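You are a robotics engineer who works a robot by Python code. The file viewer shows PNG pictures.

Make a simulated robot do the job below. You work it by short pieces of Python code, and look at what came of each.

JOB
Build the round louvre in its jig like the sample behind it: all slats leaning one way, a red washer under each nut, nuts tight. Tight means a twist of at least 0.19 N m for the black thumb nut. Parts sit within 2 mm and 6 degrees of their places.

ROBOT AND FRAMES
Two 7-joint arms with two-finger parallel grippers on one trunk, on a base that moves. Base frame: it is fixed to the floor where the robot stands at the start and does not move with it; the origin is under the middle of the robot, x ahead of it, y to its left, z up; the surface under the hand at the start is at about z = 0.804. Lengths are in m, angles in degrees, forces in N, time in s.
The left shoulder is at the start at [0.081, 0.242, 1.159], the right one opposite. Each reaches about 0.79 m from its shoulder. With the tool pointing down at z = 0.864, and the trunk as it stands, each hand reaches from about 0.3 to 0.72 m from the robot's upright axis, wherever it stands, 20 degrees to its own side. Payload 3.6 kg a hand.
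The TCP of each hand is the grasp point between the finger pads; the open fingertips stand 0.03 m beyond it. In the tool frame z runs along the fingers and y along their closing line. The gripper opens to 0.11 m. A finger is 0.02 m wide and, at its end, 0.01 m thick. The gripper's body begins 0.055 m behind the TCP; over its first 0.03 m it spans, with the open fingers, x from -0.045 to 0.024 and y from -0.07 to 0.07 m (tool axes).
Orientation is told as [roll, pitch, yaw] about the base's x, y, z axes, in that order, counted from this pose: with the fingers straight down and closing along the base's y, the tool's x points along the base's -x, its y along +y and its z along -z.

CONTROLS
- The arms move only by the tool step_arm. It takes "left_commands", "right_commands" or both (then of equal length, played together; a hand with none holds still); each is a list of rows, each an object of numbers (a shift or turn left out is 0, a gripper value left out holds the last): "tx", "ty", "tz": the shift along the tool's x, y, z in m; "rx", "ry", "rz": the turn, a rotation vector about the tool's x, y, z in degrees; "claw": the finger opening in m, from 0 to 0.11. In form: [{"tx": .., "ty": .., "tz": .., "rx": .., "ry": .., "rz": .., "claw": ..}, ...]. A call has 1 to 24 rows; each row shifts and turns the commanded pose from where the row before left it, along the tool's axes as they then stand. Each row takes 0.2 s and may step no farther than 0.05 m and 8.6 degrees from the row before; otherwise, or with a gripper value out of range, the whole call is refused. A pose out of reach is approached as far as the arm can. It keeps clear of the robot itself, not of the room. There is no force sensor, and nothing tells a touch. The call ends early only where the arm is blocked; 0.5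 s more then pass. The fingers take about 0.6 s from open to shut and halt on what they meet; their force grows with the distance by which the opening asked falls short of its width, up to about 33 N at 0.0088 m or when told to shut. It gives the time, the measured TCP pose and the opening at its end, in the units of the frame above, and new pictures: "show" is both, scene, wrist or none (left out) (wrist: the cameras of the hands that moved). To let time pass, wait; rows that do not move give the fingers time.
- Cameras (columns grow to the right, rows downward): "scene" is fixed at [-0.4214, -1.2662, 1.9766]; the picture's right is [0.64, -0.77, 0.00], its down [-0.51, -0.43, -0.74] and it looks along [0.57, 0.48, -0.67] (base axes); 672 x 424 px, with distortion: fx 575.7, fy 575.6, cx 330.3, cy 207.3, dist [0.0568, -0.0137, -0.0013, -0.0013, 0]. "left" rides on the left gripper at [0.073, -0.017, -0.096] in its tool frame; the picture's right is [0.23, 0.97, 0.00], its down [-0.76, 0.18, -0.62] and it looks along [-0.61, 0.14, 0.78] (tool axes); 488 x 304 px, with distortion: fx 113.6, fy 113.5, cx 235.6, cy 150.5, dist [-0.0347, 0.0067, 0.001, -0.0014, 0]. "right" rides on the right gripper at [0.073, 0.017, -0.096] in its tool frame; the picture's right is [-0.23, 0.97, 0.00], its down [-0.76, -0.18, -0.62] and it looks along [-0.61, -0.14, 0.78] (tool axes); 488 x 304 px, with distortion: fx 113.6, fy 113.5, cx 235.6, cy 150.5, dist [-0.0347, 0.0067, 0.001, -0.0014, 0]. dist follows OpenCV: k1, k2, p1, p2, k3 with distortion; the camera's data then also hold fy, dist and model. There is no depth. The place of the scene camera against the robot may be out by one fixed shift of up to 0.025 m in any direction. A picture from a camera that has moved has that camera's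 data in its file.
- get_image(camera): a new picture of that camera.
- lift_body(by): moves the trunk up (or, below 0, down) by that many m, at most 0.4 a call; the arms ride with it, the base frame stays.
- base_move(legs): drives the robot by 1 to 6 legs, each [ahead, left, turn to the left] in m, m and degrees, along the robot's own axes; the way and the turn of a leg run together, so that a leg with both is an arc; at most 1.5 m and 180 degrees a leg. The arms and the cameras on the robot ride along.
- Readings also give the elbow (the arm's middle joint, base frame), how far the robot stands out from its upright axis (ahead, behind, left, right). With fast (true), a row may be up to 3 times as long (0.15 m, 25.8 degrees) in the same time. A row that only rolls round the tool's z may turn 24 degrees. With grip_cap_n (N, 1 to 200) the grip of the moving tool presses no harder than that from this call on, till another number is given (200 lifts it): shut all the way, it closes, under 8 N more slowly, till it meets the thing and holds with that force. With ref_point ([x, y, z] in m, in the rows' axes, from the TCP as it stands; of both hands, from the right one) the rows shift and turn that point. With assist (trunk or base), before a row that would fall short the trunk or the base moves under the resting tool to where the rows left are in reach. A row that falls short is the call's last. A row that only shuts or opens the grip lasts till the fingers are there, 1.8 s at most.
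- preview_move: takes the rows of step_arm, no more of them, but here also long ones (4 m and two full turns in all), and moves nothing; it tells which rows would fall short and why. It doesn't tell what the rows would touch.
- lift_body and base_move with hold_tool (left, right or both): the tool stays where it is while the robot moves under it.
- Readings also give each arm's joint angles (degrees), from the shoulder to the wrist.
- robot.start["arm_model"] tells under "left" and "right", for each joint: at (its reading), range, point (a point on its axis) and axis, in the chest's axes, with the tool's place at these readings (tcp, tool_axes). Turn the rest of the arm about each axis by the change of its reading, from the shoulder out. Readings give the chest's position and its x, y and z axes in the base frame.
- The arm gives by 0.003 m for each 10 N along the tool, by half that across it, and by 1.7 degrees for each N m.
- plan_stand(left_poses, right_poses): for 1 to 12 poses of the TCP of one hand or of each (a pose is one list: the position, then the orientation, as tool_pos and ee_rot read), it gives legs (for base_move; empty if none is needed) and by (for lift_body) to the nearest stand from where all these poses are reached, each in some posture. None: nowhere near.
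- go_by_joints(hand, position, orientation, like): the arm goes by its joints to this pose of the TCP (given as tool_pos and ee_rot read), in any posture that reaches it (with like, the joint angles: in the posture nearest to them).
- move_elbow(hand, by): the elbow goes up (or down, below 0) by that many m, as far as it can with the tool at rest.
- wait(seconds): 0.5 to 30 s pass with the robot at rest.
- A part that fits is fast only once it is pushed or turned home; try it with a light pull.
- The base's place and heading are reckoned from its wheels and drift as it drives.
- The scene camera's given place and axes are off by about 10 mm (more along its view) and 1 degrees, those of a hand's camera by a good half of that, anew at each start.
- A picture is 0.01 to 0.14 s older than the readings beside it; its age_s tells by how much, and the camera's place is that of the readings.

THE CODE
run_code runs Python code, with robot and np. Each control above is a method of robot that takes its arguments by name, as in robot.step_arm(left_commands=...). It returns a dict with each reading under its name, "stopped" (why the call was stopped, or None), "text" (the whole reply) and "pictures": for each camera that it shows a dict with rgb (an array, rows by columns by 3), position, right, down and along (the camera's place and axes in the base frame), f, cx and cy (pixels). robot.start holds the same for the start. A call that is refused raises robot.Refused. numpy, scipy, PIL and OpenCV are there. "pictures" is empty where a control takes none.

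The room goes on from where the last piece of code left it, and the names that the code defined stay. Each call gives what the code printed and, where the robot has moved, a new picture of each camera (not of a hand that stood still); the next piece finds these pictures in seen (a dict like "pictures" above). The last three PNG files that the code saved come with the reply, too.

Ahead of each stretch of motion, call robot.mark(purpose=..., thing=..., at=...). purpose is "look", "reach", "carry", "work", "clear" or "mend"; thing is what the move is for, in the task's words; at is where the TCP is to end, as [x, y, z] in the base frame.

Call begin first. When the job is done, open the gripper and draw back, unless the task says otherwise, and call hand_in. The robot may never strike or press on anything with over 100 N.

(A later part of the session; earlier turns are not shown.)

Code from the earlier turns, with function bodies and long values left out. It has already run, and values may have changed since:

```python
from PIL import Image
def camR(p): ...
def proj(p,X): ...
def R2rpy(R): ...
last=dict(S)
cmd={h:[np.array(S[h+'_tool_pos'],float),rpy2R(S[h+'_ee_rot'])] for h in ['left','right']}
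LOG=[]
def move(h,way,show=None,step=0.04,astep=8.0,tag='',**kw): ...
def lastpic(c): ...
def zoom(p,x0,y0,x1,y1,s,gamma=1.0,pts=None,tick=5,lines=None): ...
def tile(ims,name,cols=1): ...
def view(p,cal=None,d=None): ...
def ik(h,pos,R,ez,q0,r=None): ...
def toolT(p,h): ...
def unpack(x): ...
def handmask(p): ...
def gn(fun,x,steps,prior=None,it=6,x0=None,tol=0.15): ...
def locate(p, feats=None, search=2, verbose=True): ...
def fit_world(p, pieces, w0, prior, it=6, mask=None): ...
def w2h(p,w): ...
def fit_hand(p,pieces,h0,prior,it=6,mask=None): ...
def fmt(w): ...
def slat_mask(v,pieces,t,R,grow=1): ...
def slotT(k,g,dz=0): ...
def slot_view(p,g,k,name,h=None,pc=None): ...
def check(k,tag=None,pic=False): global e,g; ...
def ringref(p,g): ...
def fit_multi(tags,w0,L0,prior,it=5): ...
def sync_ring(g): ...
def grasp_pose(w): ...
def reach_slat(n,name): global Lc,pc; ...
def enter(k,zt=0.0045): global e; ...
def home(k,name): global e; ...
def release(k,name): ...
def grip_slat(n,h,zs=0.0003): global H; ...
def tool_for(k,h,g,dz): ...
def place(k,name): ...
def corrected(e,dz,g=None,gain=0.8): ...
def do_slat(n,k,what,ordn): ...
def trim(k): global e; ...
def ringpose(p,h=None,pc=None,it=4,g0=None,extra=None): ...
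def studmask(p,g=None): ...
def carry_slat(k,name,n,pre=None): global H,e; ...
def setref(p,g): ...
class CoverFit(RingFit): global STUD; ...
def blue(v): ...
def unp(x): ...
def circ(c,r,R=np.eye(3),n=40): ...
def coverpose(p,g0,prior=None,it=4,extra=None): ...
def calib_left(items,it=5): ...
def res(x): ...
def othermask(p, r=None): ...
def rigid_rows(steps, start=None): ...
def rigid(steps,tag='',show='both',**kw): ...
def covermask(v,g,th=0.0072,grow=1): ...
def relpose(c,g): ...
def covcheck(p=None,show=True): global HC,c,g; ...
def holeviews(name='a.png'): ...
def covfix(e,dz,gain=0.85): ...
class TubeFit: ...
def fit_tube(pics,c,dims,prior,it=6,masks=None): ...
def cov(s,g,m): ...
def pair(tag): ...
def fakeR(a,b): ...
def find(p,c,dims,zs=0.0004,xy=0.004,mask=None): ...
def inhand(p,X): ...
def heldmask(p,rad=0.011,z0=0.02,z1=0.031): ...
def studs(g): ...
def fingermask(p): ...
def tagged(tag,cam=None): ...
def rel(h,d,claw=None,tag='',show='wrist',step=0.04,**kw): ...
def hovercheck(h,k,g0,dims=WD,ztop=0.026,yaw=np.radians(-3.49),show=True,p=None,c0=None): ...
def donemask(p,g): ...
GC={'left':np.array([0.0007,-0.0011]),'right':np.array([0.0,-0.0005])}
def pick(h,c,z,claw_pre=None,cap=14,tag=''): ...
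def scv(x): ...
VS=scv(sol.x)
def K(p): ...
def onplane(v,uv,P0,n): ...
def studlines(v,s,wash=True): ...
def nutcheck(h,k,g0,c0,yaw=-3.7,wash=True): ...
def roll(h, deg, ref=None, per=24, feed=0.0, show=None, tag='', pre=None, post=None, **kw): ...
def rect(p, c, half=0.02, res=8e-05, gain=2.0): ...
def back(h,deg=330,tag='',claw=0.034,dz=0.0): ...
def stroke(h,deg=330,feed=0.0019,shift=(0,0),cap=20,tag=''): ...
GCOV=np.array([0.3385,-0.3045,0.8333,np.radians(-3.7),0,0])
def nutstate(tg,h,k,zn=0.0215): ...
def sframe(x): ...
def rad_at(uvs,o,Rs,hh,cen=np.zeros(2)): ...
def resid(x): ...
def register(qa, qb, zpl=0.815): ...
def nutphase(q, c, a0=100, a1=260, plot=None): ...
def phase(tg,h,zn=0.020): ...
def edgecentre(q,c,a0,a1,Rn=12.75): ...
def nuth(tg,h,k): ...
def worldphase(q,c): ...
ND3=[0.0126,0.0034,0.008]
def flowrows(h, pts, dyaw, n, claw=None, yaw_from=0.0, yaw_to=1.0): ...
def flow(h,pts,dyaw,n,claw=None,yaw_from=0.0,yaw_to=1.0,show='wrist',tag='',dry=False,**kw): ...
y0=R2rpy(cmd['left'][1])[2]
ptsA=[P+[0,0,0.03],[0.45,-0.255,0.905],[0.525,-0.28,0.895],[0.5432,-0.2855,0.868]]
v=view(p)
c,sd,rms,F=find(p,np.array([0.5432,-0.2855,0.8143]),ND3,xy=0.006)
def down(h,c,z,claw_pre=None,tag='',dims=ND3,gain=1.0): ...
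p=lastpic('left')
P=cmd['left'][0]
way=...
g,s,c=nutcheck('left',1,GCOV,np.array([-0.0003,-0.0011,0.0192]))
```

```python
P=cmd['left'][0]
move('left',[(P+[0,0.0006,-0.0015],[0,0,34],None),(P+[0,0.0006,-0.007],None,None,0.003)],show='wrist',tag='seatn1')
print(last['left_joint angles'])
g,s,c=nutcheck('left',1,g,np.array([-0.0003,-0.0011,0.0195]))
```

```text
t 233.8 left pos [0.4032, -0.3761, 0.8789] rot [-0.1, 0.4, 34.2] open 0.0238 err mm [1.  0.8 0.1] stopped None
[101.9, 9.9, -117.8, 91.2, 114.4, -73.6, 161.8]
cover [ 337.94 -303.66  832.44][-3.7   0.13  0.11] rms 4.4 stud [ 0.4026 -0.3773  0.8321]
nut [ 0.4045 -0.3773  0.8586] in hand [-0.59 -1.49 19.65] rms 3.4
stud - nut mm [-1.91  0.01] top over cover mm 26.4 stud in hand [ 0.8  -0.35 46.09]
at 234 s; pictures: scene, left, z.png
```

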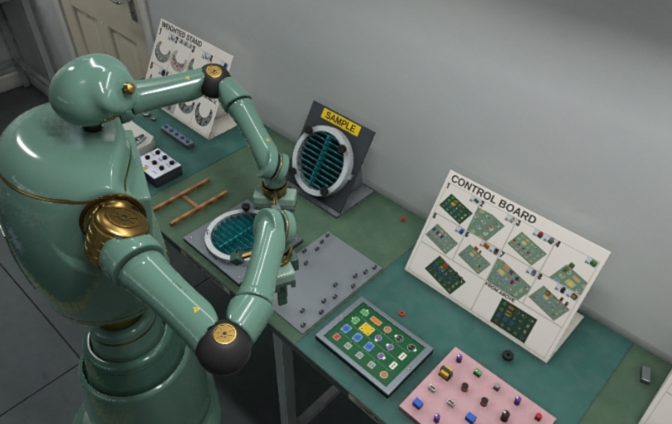

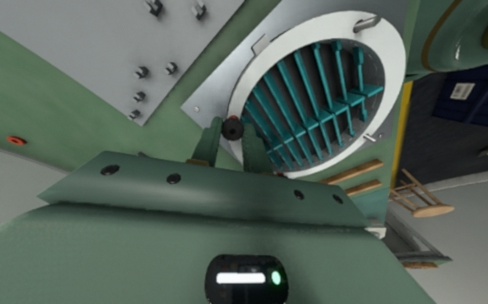

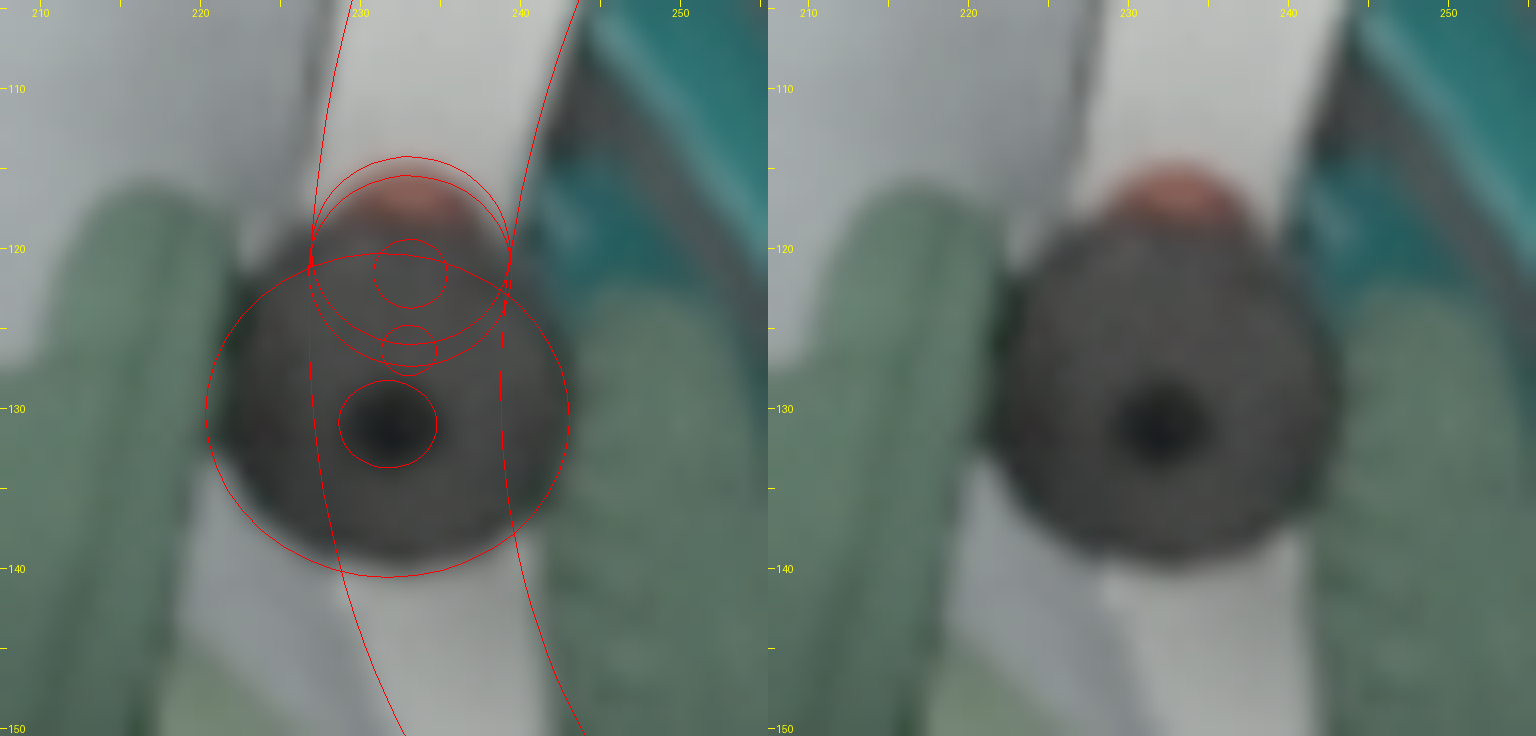

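```python
robot.mark(purpose='work',thing='screw the black thumb nut onto the far-right stud',at=[0.402,-0.378,0.870])
roll('left',330,per=19.5,feed=0.002,show='wrist',tag='n1s1')
tile([nuth('seatn1','left',1),nuth('n1s1','left',1)],'z.png',2)
```

```text
t 237.6 left pos [0.4036, -0.3771, 0.8772] rot [-0.1, 0.0, 64.5] open 0.0238 err mm [ 1.4 -0.2  0.4] stopped None
   j7 -157.7
seatn1  yaw  34.1 lag -29.85 stud in hand [ 0.7 -0.5 45.5] top over cover 28.4 top in hand 17.1 phase 15.9 (amp 0.19 res 0.15) open 0.0238
n1s1    yaw  64.4 lag 0.44 stud in hand [ 0.5 -1.2 42.3] top over cover 18.5 top in hand 23.9 phase 14.6 (amp 0.53 res 0.72) open 0.0238
at 238 s; pictures: scene, left, z.png
```

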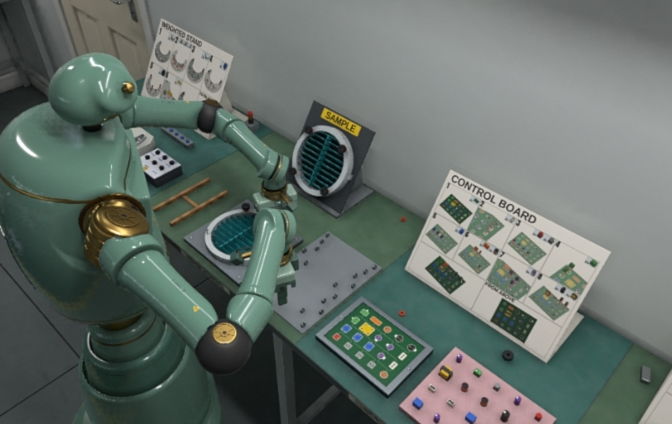

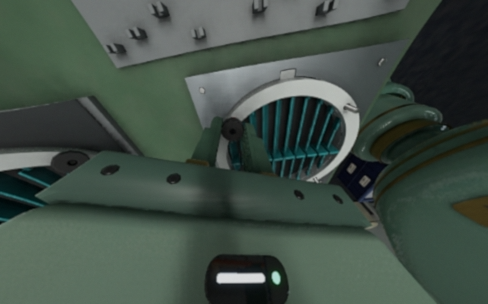

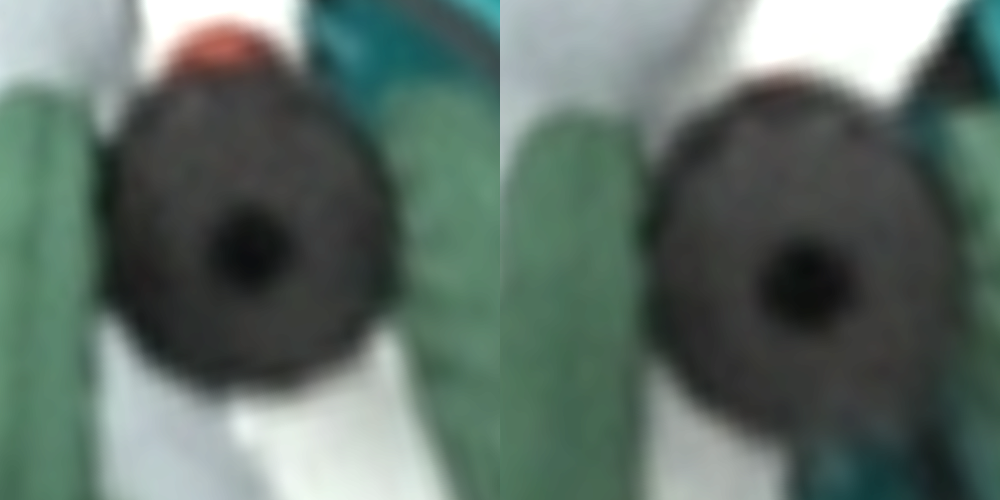

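```python
def stroke(h,deg=330,feed=0.0013,shift=(0,0),tag='',per=23.6):
    pre=([dict(tx=float(shift[0]),ty=float(shift[1]))] if abs(shift[0])+abs(shift[1])>0 else [])+[dict(claw=0.0)]
    return roll(h,deg,per=per,feed=feed,pre=pre,show='wrist',tag=tag,grip_cap_n=200)
back('left',330,tag='n1b1'); i1=nuth('n1b1','left',1)
tile([i1],'z.png',1)
```

```text
t 241.1 left pos [0.4029, -0.3771, 0.8784] rot [-0.3, 0.1, 34.6] open 0.0338 err mm [ 0.7 -0.2  1.6] stopped None
   j7 162.3
n1b1    yaw  34.5 lag 0.48 stud in hand [ 0.6 -0.6 43.7] top over cover 22.5 top in hand 21.2 phase 16.2 (amp 0.27 res 0.44) open 0.0338
at 241 s; pictures: scene, left, z.png
```

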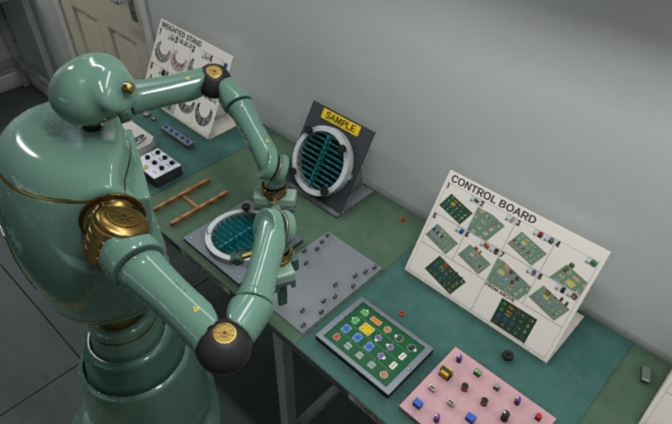

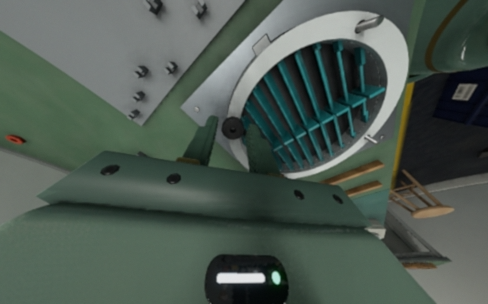

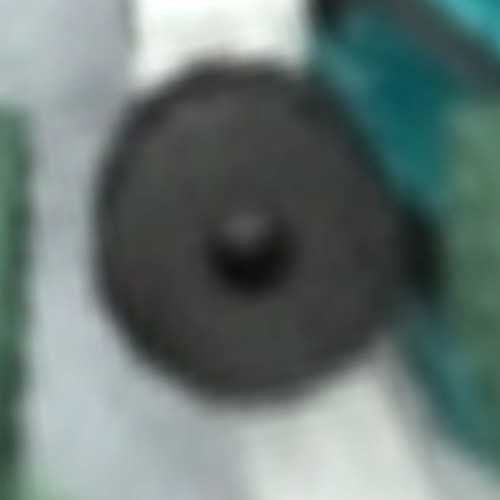

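```python
def lagof(h):
    R=view(lastpic(h))['T'][1]; return (R2rpy(R)[2]-R2rpy(cmd[h][1])[2]+180)%360-180
ims=[]
for i in (2,3,4):
    stroke('left',330,shift=(0.0012,0.0002) if i==2 else (0,0),tag='n1s%d'%i); lg=lagof('left'); ims.append(nuth('n1s%d'%i,'left',1))
    if lg>0.75 or last['stopped']: break
    back('left',330,tag='n1b%d'%i); ims.append(nuth('n1b%d'%i,'left',1))
tile(ims,'z.png',3)
```

```text
t 245.0 left pos [0.402, -0.3775, 0.8756] rot [-0.1, 0.1, 64.1] open 0.0247 err mm [ 0.9 -0.1  0.1] stopped None
   j7 -158.1
n1s2    yaw  64.0 lag 0.03 stud in hand [-0.5 -1.7 41.9] top over cover 13.7 top in hand 28.1 phase 17.8 (amp 0.72 res 0.86) open 0.0247
t 248.7 left pos [0.4018, -0.377, 0.8755] rot [-0.4, 0.2, 34.4] open 0.0336 err mm [0.7 0.4 0. ] stopped None
   j7 162.8
n1b2    yaw  34.3 lag 0.35 stud in hand [-0.5 -1.4 42.3] top over cover 21.2 top in hand 21.1 phase 5.7 (amp 0.46 res 1.09) open 0.0336
t 252.8 left pos [0.4026, -0.3766, 0.8756] rot [0.1, 0.4, 64.1] open 0.024 err mm [1.5 0.8 1.4] stopped None
   j7 -158.1
n1s3    yaw  64.1 lag 0.13 stud in hand [-1.2 -1.8 40.3] top over cover 13.0 top in hand 27.3 phase 19.5 (amp 0.88 res 0.88) open 0.0240
t 256.5 left pos [0.4023, -0.3769, 0.8751] rot [-0.3, -0.1, 34.4] open 0.0341 err mm [1.2 0.5 0.9] stopped None
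   j7 163.1
n1b3    yaw  34.3 lag 0.34 stud in hand [-1.1 -0.6 40.2] top over cover 20.5 top in hand 19.7 phase 9.9 (amp 0.40 res 0.89) open 0.0341
t 260.1 left pos [0.4022, -0.3767, 0.8739] rot [-0.1, 0.6, 64.1] open 0.0229 err mm [1.1 0.7 1. ] stopped None
   j7 -158.5
n1s4    yaw  64.0 lag 0.03 stud in hand [-1.1 -1.8 39.2] top over cover 11.6 top in hand 27.6 phase 20.3 (amp 0.85 res 1.16) open 0.0229
t 263.8 left pos [0.4028, -0.378, 0.873] rot [-0.1, 0.0, 34.4] open 0.0343 err mm [ 1.7 -0.6  0.1] stopped None
   j7 163.0
n1b4    yaw  34.4 lag 0.39 stud in hand [-0.6 -1.3 39.1] top over cover 19.7 top in hand 19.4 phase 5.6 (amp 0.55 res 1.05) open 0.0343
at 264 s; pictures: scene, left, z.png
```

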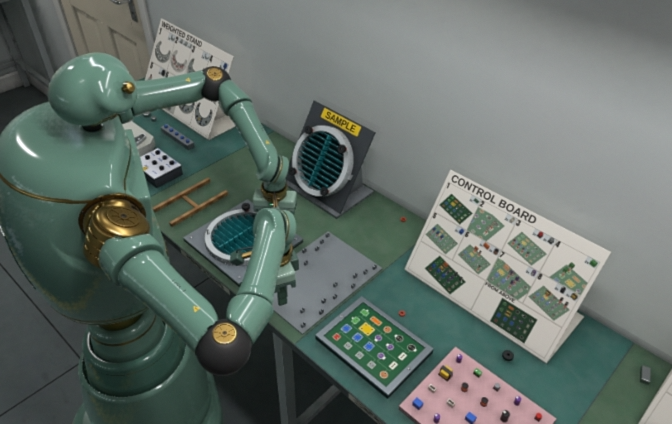

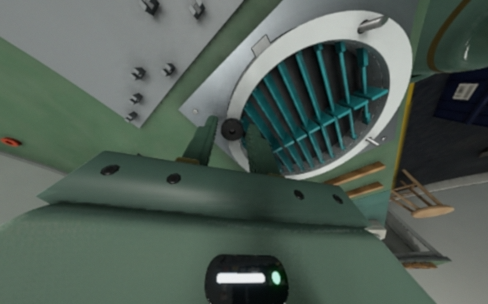

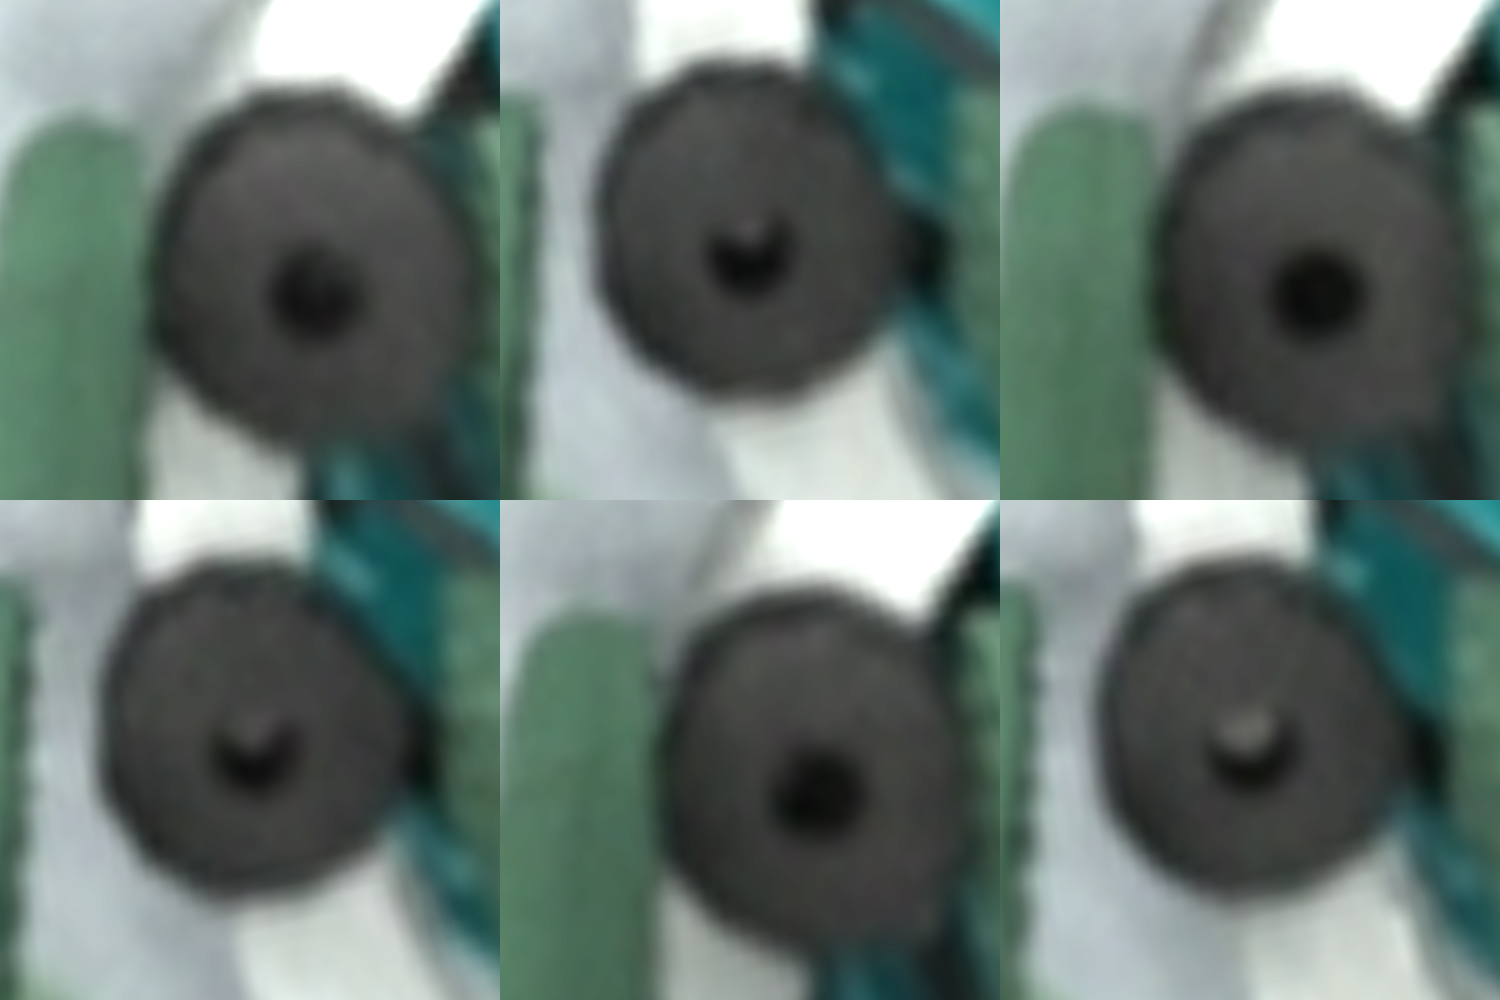

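```python
def finish(h,tagp,parts=(153,90,87),feed=0.0009,first=True):
    for j,a in enumerate(parts):
        tg='%s_%d'%(tagp,j)
        if j==0 and first: stroke(h,a,feed=feed*a/330,tag=tg,per=22)
        else: roll(h,a,per=18,feed=feed*a/330,show='wrist',tag=tg)
        lg=lagof(h); print('   lag %.2f open %.4f'%(lg,last[h+'_opening']))
        if lg>0.6 or last['stopped']: return True
    return False
print(finish('left','n1s5',parts=(213,117)))
p=lastpic('left'); t,R=view(p)['T']; tile([rect(p,t+R@np.r_[GC['left'],0.019])],'z.png',1)
```

```text
t 266.6 left pos [0.4023, -0.3782, 0.8725] rot [0.1, 0.0, -178.9] open 0.0249 err mm [ 1.2 -0.8  0.2] stopped None
   j7 -43.5
   lag 0.05 open 0.0249
t 268.5 left pos [0.403, -0.3772, 0.8721] rot [0.1, 0.3, 64.4] open 0.0249 err mm [1.9 0.2 0.1] stopped None
   j7 -158.4
   lag 0.42 open 0.0249
False
at 268 s; pictures: scene, left, z.png
```

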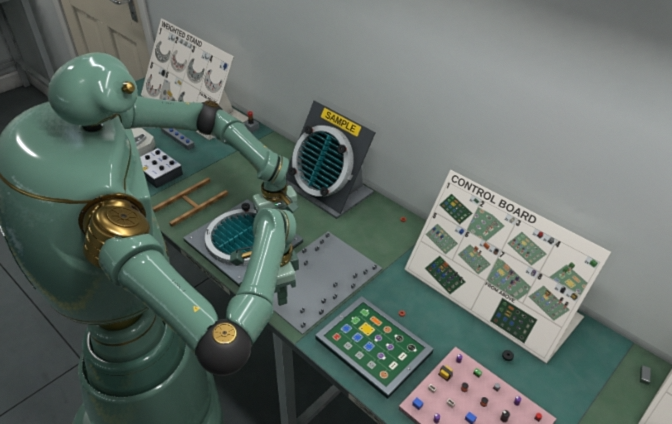

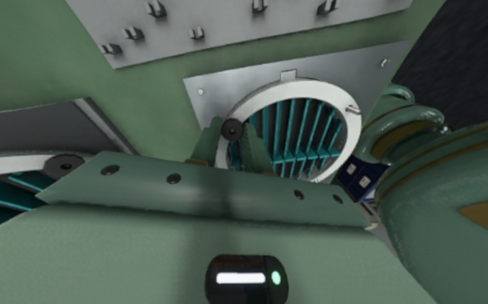

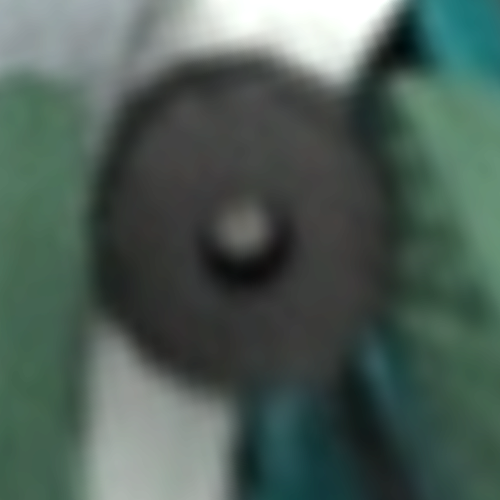

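```python
roll('left',10,per=5,show='wrist',tag='n1s5_2'); print('lag %.2f'%lagof('left'))
x,sd,n=register(tagged('n1s4','left'),tagged('n1s5_1','left')); print(np.round(x,3),np.round(sd,3),n)
```

```text
t 269.3 left pos [0.4029, -0.3776, 0.8721] rot [0.0, 0.5, 54.3] open 0.0249 err mm [ 1.8 -0.2  0.1] stopped None
   j7 -168.4
lag 0.24
[ 0.477  0.825 -1.832  0.094  0.208  0.398] [0.205 0.239 0.155 0.149 0.057 0.037] 184
at 269 s; pictures: scene, left
```

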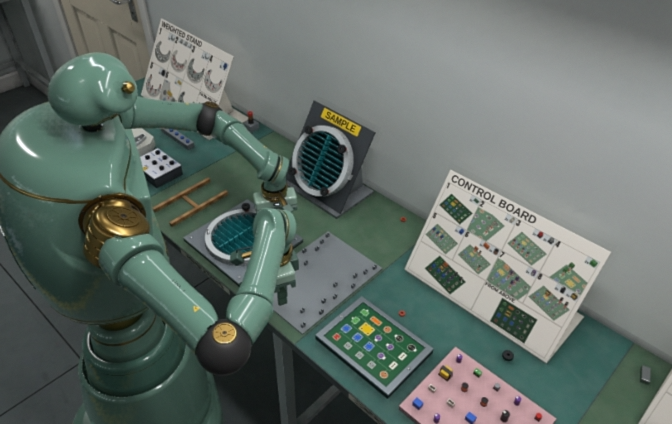

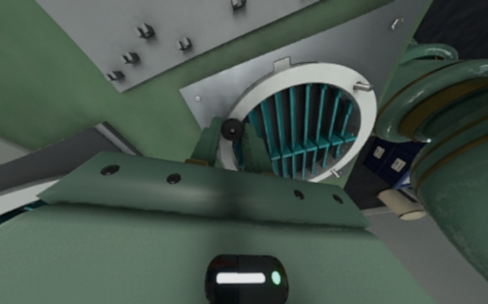

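```python
move('left',[(None,None,0.034)],show='wrist',tag='n1o5')
x,sd,n=register(tagged('n1s5_2','left'),tagged('n1o5','left')); print('spring',np.round(x,3),np.round(sd,3),n)
if x[5]>-0.5:
    roll('left',-330,per=24,show='wrist',tag='n1b5'); i1=nuth('n1b5','left',1)
    print(finish('left','n1s6',parts=(110,110,110)))
    p=lastpic('left'); t,R=view(p)['T']; tile([i1,rect(p,t+R@np.r_[GC['left'],0.019])],'z.png',2)
```

```text
t 269.9 left pos [0.4031, -0.3783, 0.8735] rot [0.0, 0.5, 54.2] open 0.0336 err mm [ 2.  -0.9  1.5] stopped None
spring [ 0.535 -0.387  0.565 -0.073  0.065 -0.126] [0.044 0.049 0.04  0.034 0.026 0.01 ] 132
t 273.2 left pos [0.4027, -0.3772, 0.8715] rot [-0.2, -0.1, 24.6] open 0.0336 err mm [ 1.6  0.2 -0.5] stopped None
   j7 154.0
n1b5    yaw  24.5 lag 0.54 stud in hand [-1.  -0.4 38. ] top over cover 18.6 top in hand 19.4 phase 6.5 (amp 0.33 res 0.44) open 0.0336
t 275.0 left pos [0.4024, -0.377, 0.8717] rot [-0.2, -0.1, -85.5] open 0.0247 err mm [ 1.3  0.4 -0. ] stopped None
   j7 47.5
   lag 0.37 open 0.0247
t 276.8 left pos [0.4028, -0.3778, 0.8715] rot [0.1, 0.2, 164.8] open 0.0251 err mm [ 1.7 -0.4  0.1] stopped None
   j7 -59.4
   lag 0.73 open 0.0251
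True
at 277 s; pictures: scene, left, z.png
```

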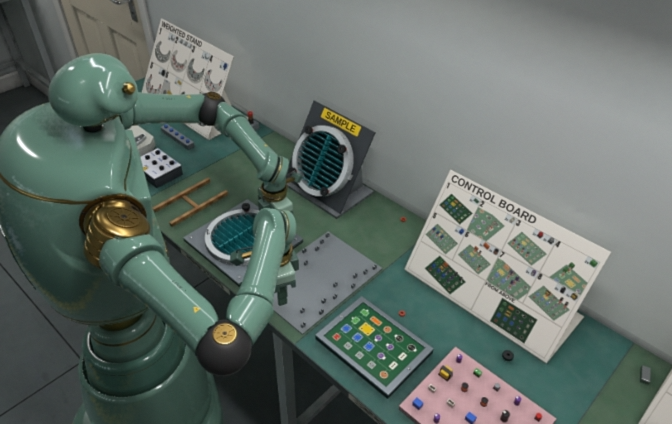

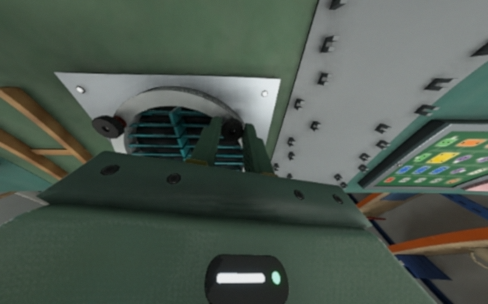

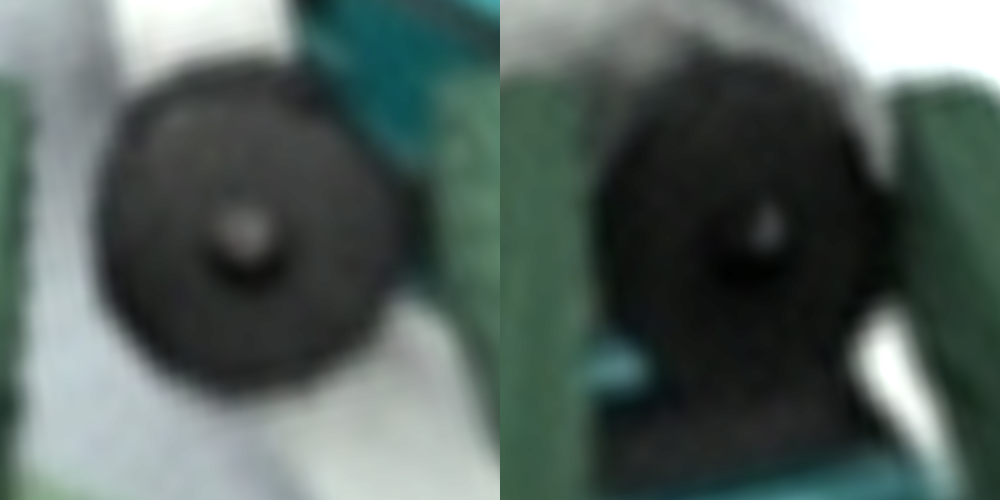

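```python
roll('left',21,per=7,show='wrist',tag='n1t'); print('lag %.2f'%lagof('left'))
if lagof('left')>0.55:
    robot.mark(purpose='clear',thing='black thumb nut on the far-right stud',at=[0.402,-0.378,0.90])
    move('left',[(None,None,0.04)],show='wrist',tag='n1to'); print('lag %.2f'%lagof('left'))
    x,sd,n=register(tagged('n1t','left'),tagged('n1to','left')); print('spring',np.round(x,3),np.round(sd,3),n)
```

```text
t 277.8 left pos [0.4029, -0.378, 0.8714] rot [0.2, 0.3, 143.6] open 0.0232 err mm [ 1.8 -0.6 -0. ] stopped None
   j7 -80.2
lag 0.53
at 278 s; pictures: scene, left
```

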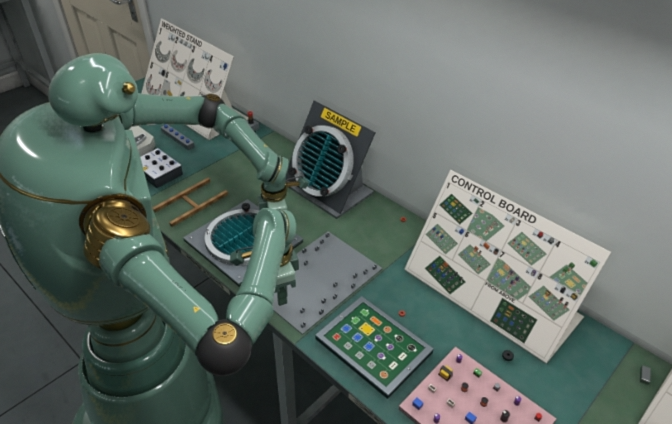

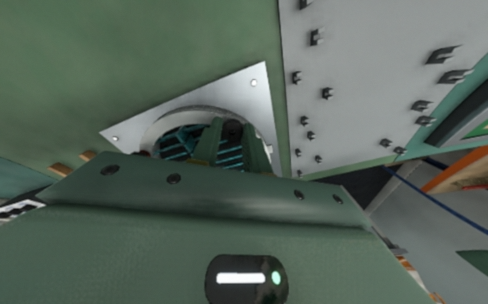

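```python
roll('left',9,per=4.5,show='wrist',tag='n1t'); print('lag %.2f'%lagof('left'))
if lagof('left')>0.5:
    robot.mark(purpose='clear',thing='black thumb nut on the far-right stud',at=[0.402,-0.378,0.90])
    move('left',[(None,None,0.04)],show='wrist',tag='n1to'); print('lag %.2f'%lagof('left'))
    x,sd,n=register(tagged('n1t','left'),tagged('n1to','left')); print('spring',np.round(x,3),np.round(sd,3),n)
```

```text
t 278.6 left pos [0.4025, -0.3778, 0.8714] rot [0.3, 0.3, 135.1] open 0.0237 err mm [ 1.4 -0.4 -0. ] stopped None
   j7 -88.5
lag 1.08
t 279.2 left pos [0.4029, -0.3777, 0.8715] rot [0.2, 0.2, 134.1] open 0.0397 err mm [ 1.8 -0.3  0.1] stopped None
lag 0.06
spring [ 0.339  0.221  0.516  0.048 -0.073 -0.979] [0.098 0.086 0.123 0.033 0.059 0.016] 101
at 279 s; pictures: scene, left
```

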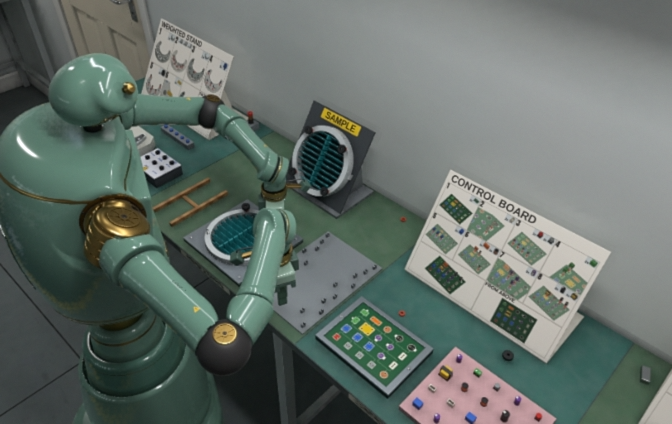

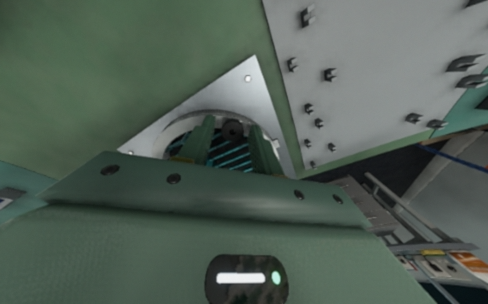

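```python
N4=np.array([0.714,0.635,0.812])
cands=[]
for i,q in enumerate(LOG):
    if q['cam']=='scene': continue
    v=view(q); C=(N4-v['position'])@camR(v).T
    if C[2]<0.05 or np.hypot(C[0],C[1])/C[2]>2.6: continue
    uv=proj(v,N4)
    if 3<uv[0]<485 and 3<uv[1]<301 and not handmask(q)[int(uv[1]),int(uv[0])]:
        cands.append((i,q['tag'],q['cam'],np.round(uv),np.round(v['position'],2),round(float(np.linalg.norm(C)),2)))
for c_ in cands: print(c_)
print(proj(VS,N4))
```

```text
(4, 'stand1', 'left', array([340., 171.]), array([ 0.32, -0.21,  1.32]), 1.06)
(107, 'hovcov', 'left', array([407., 225.]), array([ 0.29, -0.21,  0.98]), 0.96)
(110, 'hovcov2', 'left', array([408., 228.]), array([ 0.29, -0.21,  0.97]), 0.96)
(113, 'entcov', 'left', array([410., 229.]), array([ 0.29, -0.21,  0.96]), 0.96)
(116, 'lowcov', 'left', array([413., 233.]), array([ 0.29, -0.21,  0.95]), 0.96)
(119, 'relcov', 'left', array([413., 233.]), array([ 0.29, -0.21,  0.95]), 0.96)
(140, 'hovn2', 'left', array([393., 226.]), array([ 0.56, -0.15,  0.96]), 0.81)
(141, 'gripn2', 'left', array([402., 237.]), array([ 0.56, -0.15,  0.93]), 0.81)
(167, 'hovn1', 'left', array([413., 231.]), array([ 0.49, -0.31,  0.96]), 0.98)
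(168, 'downn1', 'left', array([425., 242.]), array([ 0.49, -0.31,  0.93]), 0.98)
(169, 'gripn1', 'left', array([425., 241.]), array([ 0.49, -0.31,  0.93]), 0.98)
[148.10501022  78.92688988]
at 279 s; pictures: none, as the robot has not moved
```

```python
q=LOG[4]; v=view(q)
for i in range(8): print(i,LOG[i]['cam'],LOG[i]['tag'],np.round(LOG[i]['position'],2),np.round(LOG[i]['along'],2))
Image.fromarray(q['rgb']).resize((1464,912),Image.BICUBIC).save('a.png')
tile([zoom(q,300,135,380,205,14,0.7,pts=[proj(v,N4)])],'z.png',1)
tile([zoom(LOG[0] if LOG[0]['cam']=='scene' else lastpic('scene'),100,0,260,180,7,0.7,tick=10,pts=[proj(VS,N4)])],'b.png',1)
```

```text
0 scene start [-0.42 -1.27  1.98] [ 0.57  0.48 -0.67]
1 right start [ 0.27 -0.44  1.23] [ 0.61 -0.14 -0.78]
2 left start [ 0.34 -0.04  1.25] [ 0.61  0.14 -0.78]
3 scene  [-0.42 -1.27  1.98] [ 0.57  0.48 -0.67]
4 left stand1 [ 0.3  -0.22  1.32] [ 0.6   0.14 -0.78]
5 right stand1 [ 0.23 -0.62  1.3 ] [ 0.61 -0.14 -0.78]
6 scene stand1 [-0.42 -1.27  1.98] [ 0.57  0.48 -0.67]
7 scene in1 [-0.42 -1.27  1.98] [ 0.57  0.48 -0.67]
at 279 s; pictures: a.png, z.png, b.png
```

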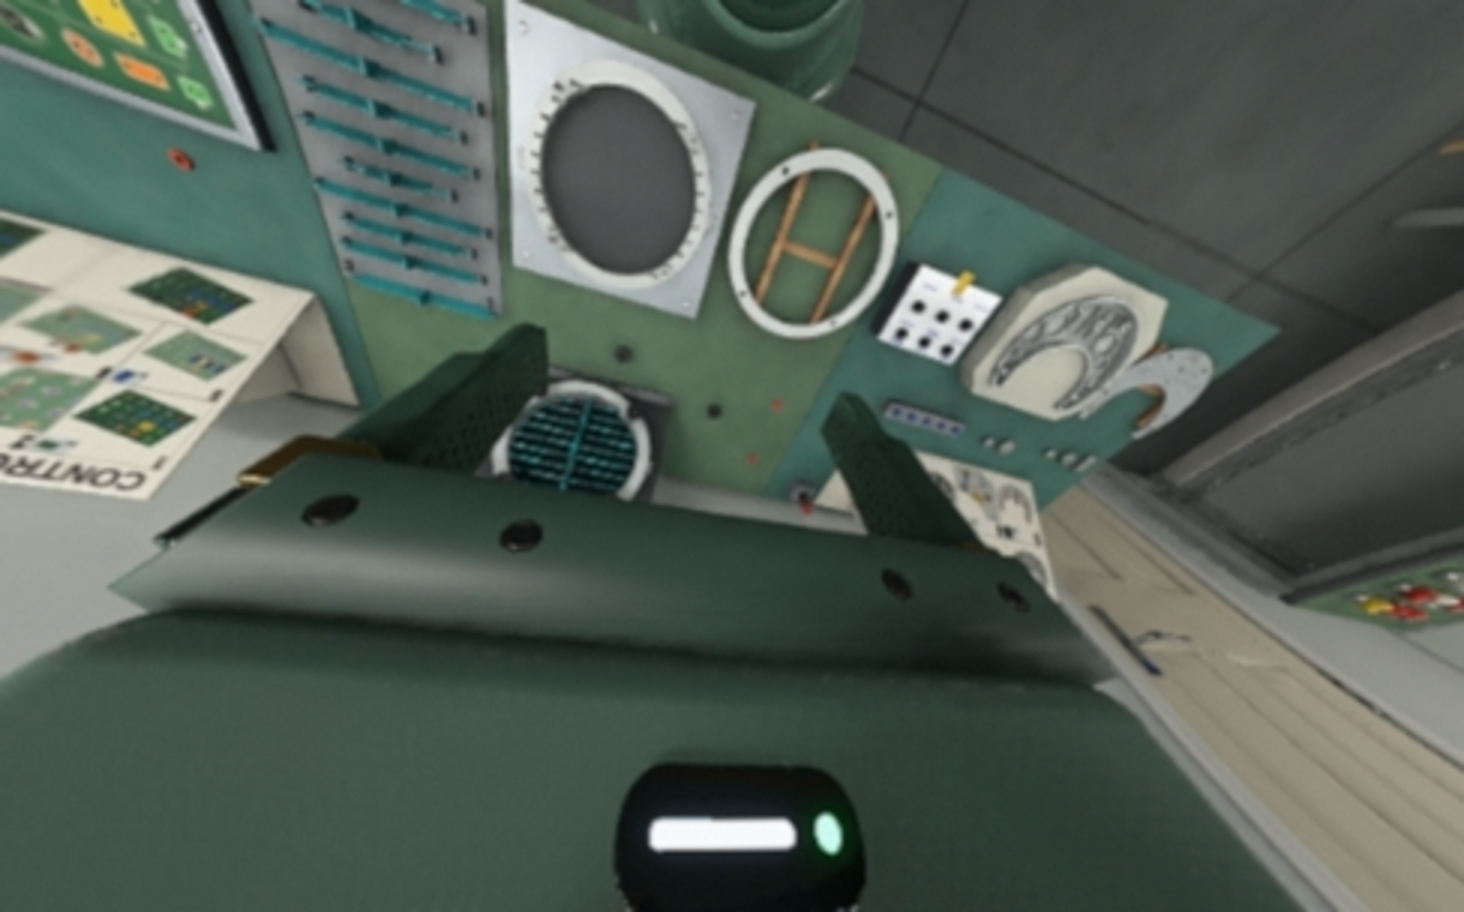

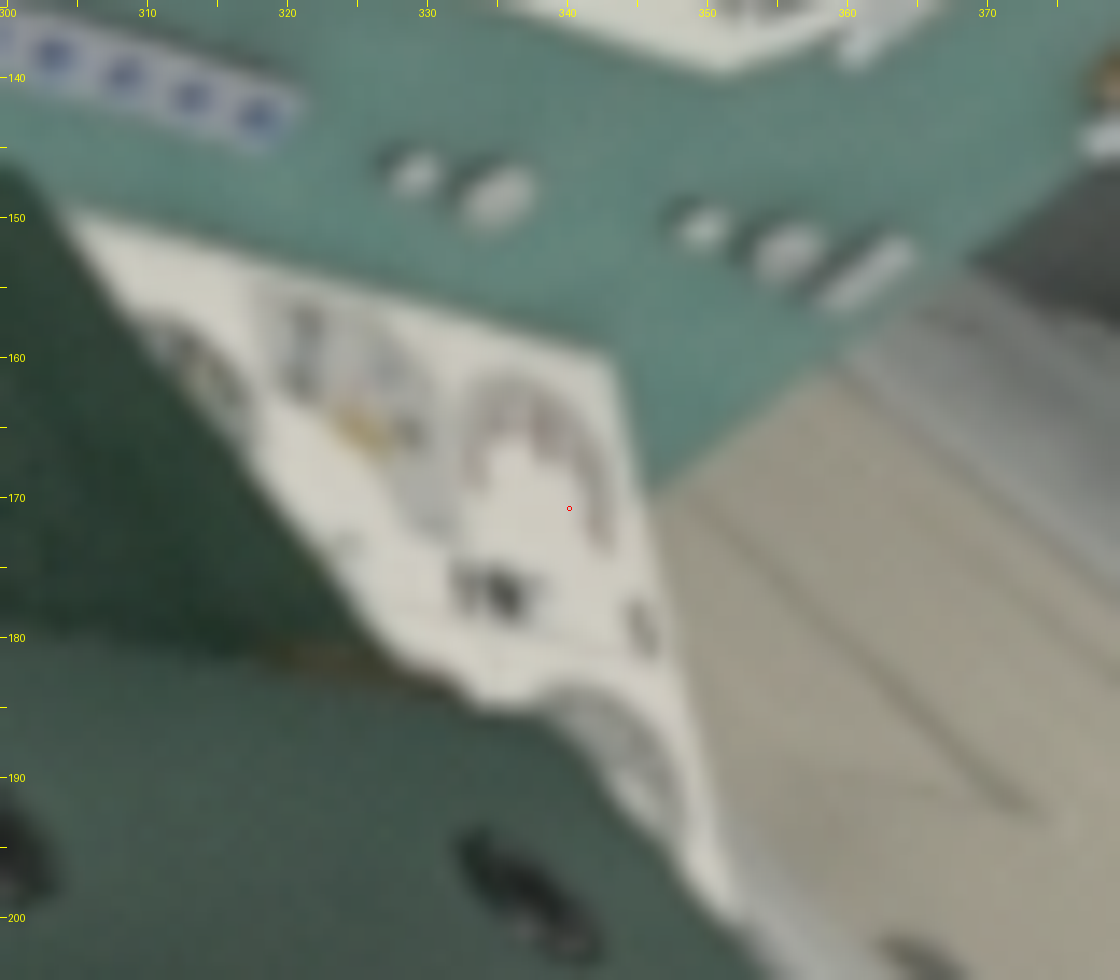

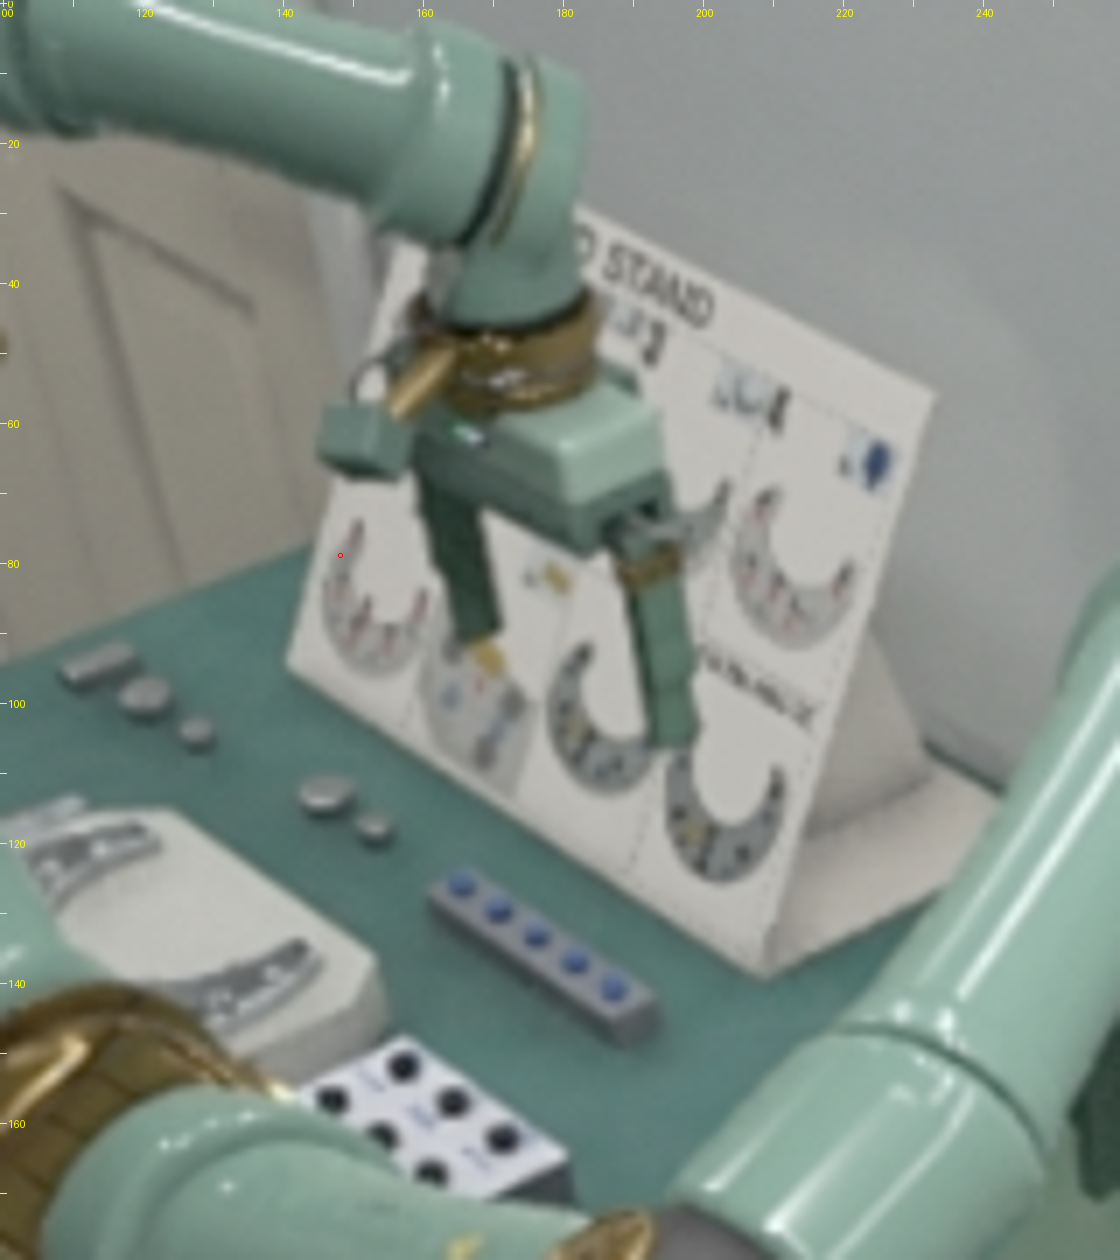

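```python
ims=[]
for i,q in enumerate(LOG):
    if q['cam']=='scene': continue
    v=view(q); C=(N4-v['position'])@camR(v).T
    if C[2]<0.05 or np.hypot(C[0],C[1])/C[2]>2.6: continue
    uv=proj(v,N4)
    # does the line of sight pass the sign's left lower corner (0.62,0.565) on its left?
    o=v['position']; lam=(0.565-o[1])/(N4[1]-o[1]); Xc=o+lam*(N4-o)
    edge=0.62+(Xc[2]-0.802)*0.4
    if 3<uv[0]<485 and 3<uv[1]<301: print(i,q['tag'],q['cam'],np.round(uv),np.round(o,2),'margin %.3f'%(edge-Xc[0]),handmask(q)[int(uv[1]),int(uv[0])]) if edge-Xc[0]>-0.03 else None
q=LOG[2]; uv=proj(view(q),N4); print(uv)
Image.fromarray(q['rgb']).resize((1464,912),Image.BICUBIC).save('a.png')
u0,v0=np.round(uv).astype(int)
tile([zoom(q,u0-35,v0-30,u0+35,v0+30,14,0.7,pts=[uv])],'z.png',1)
```

```text
92 overcov left [254. 170.] [0.3  0.44 1.21] margin 0.114 1
[330.49888862 171.33984787]
at 279 s; pictures: a.png, z.png
```

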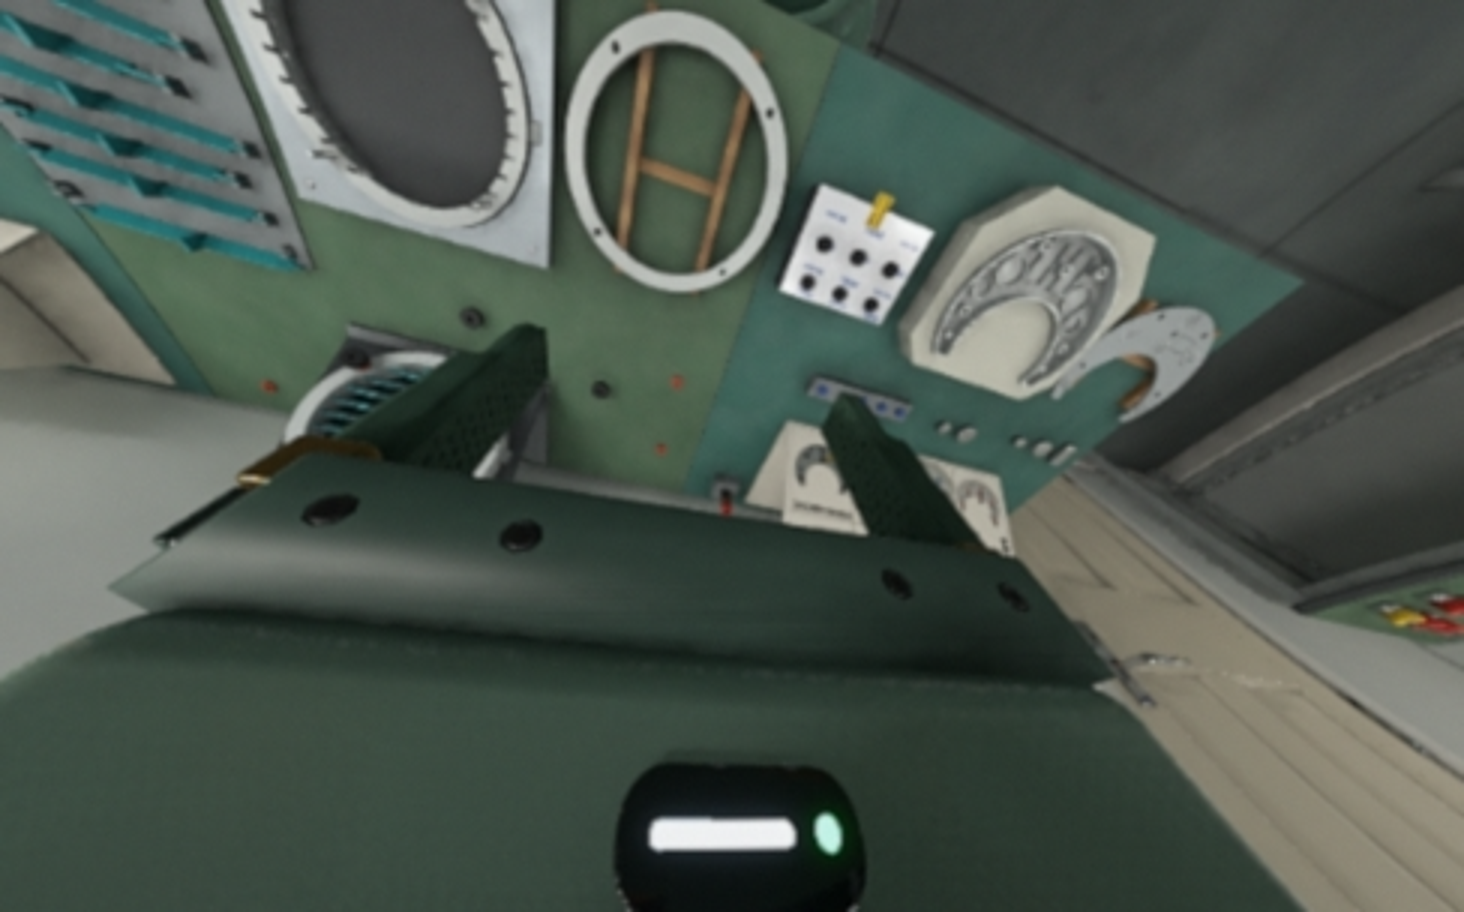

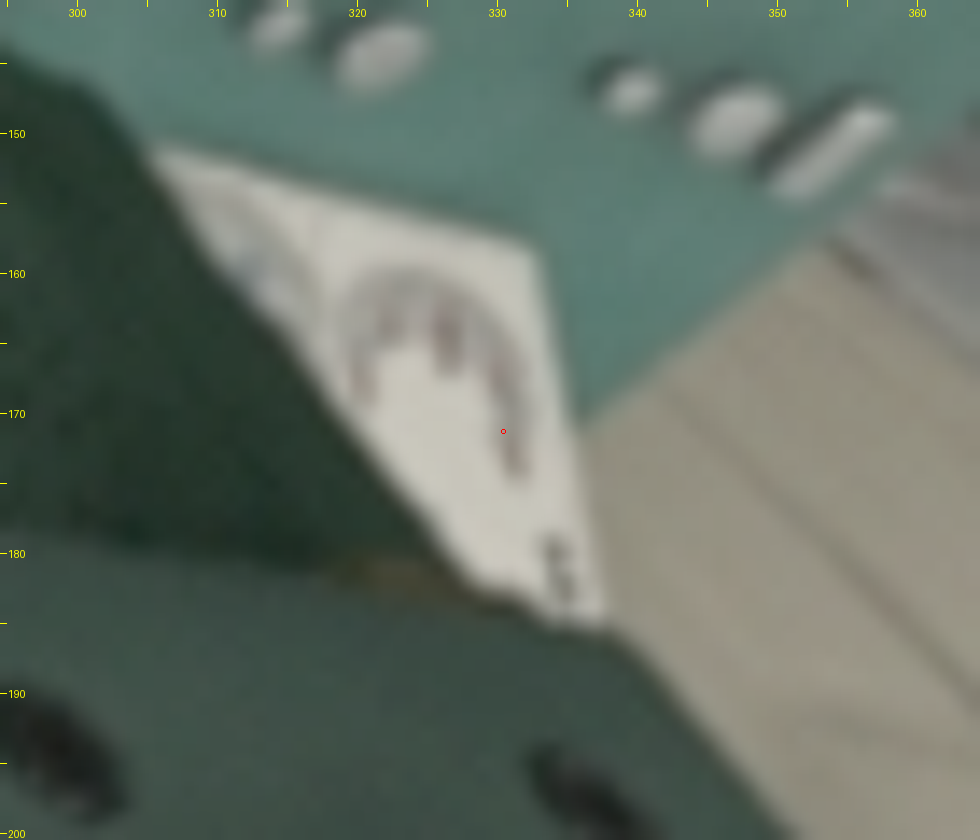

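```python
q=LOG[92]; uv=proj(view(q),N4); print(uv)
Image.fromarray(q['rgb']).resize((1464,912),Image.BICUBIC).save('a.png')
u0,v0=np.round(uv).astype(int)
tile([zoom(q,u0-30,v0-28,u0+30,v0+12,22,0.7,pts=[uv])],'z.png',1)
Image.fromarray(LOG[5]['rgb']).resize((1464,912),Image.BICUBIC).save('b.png')
```

```text
[254.07439399 170.29722443]
at 279 s; pictures: a.png, z.png, b.png
```

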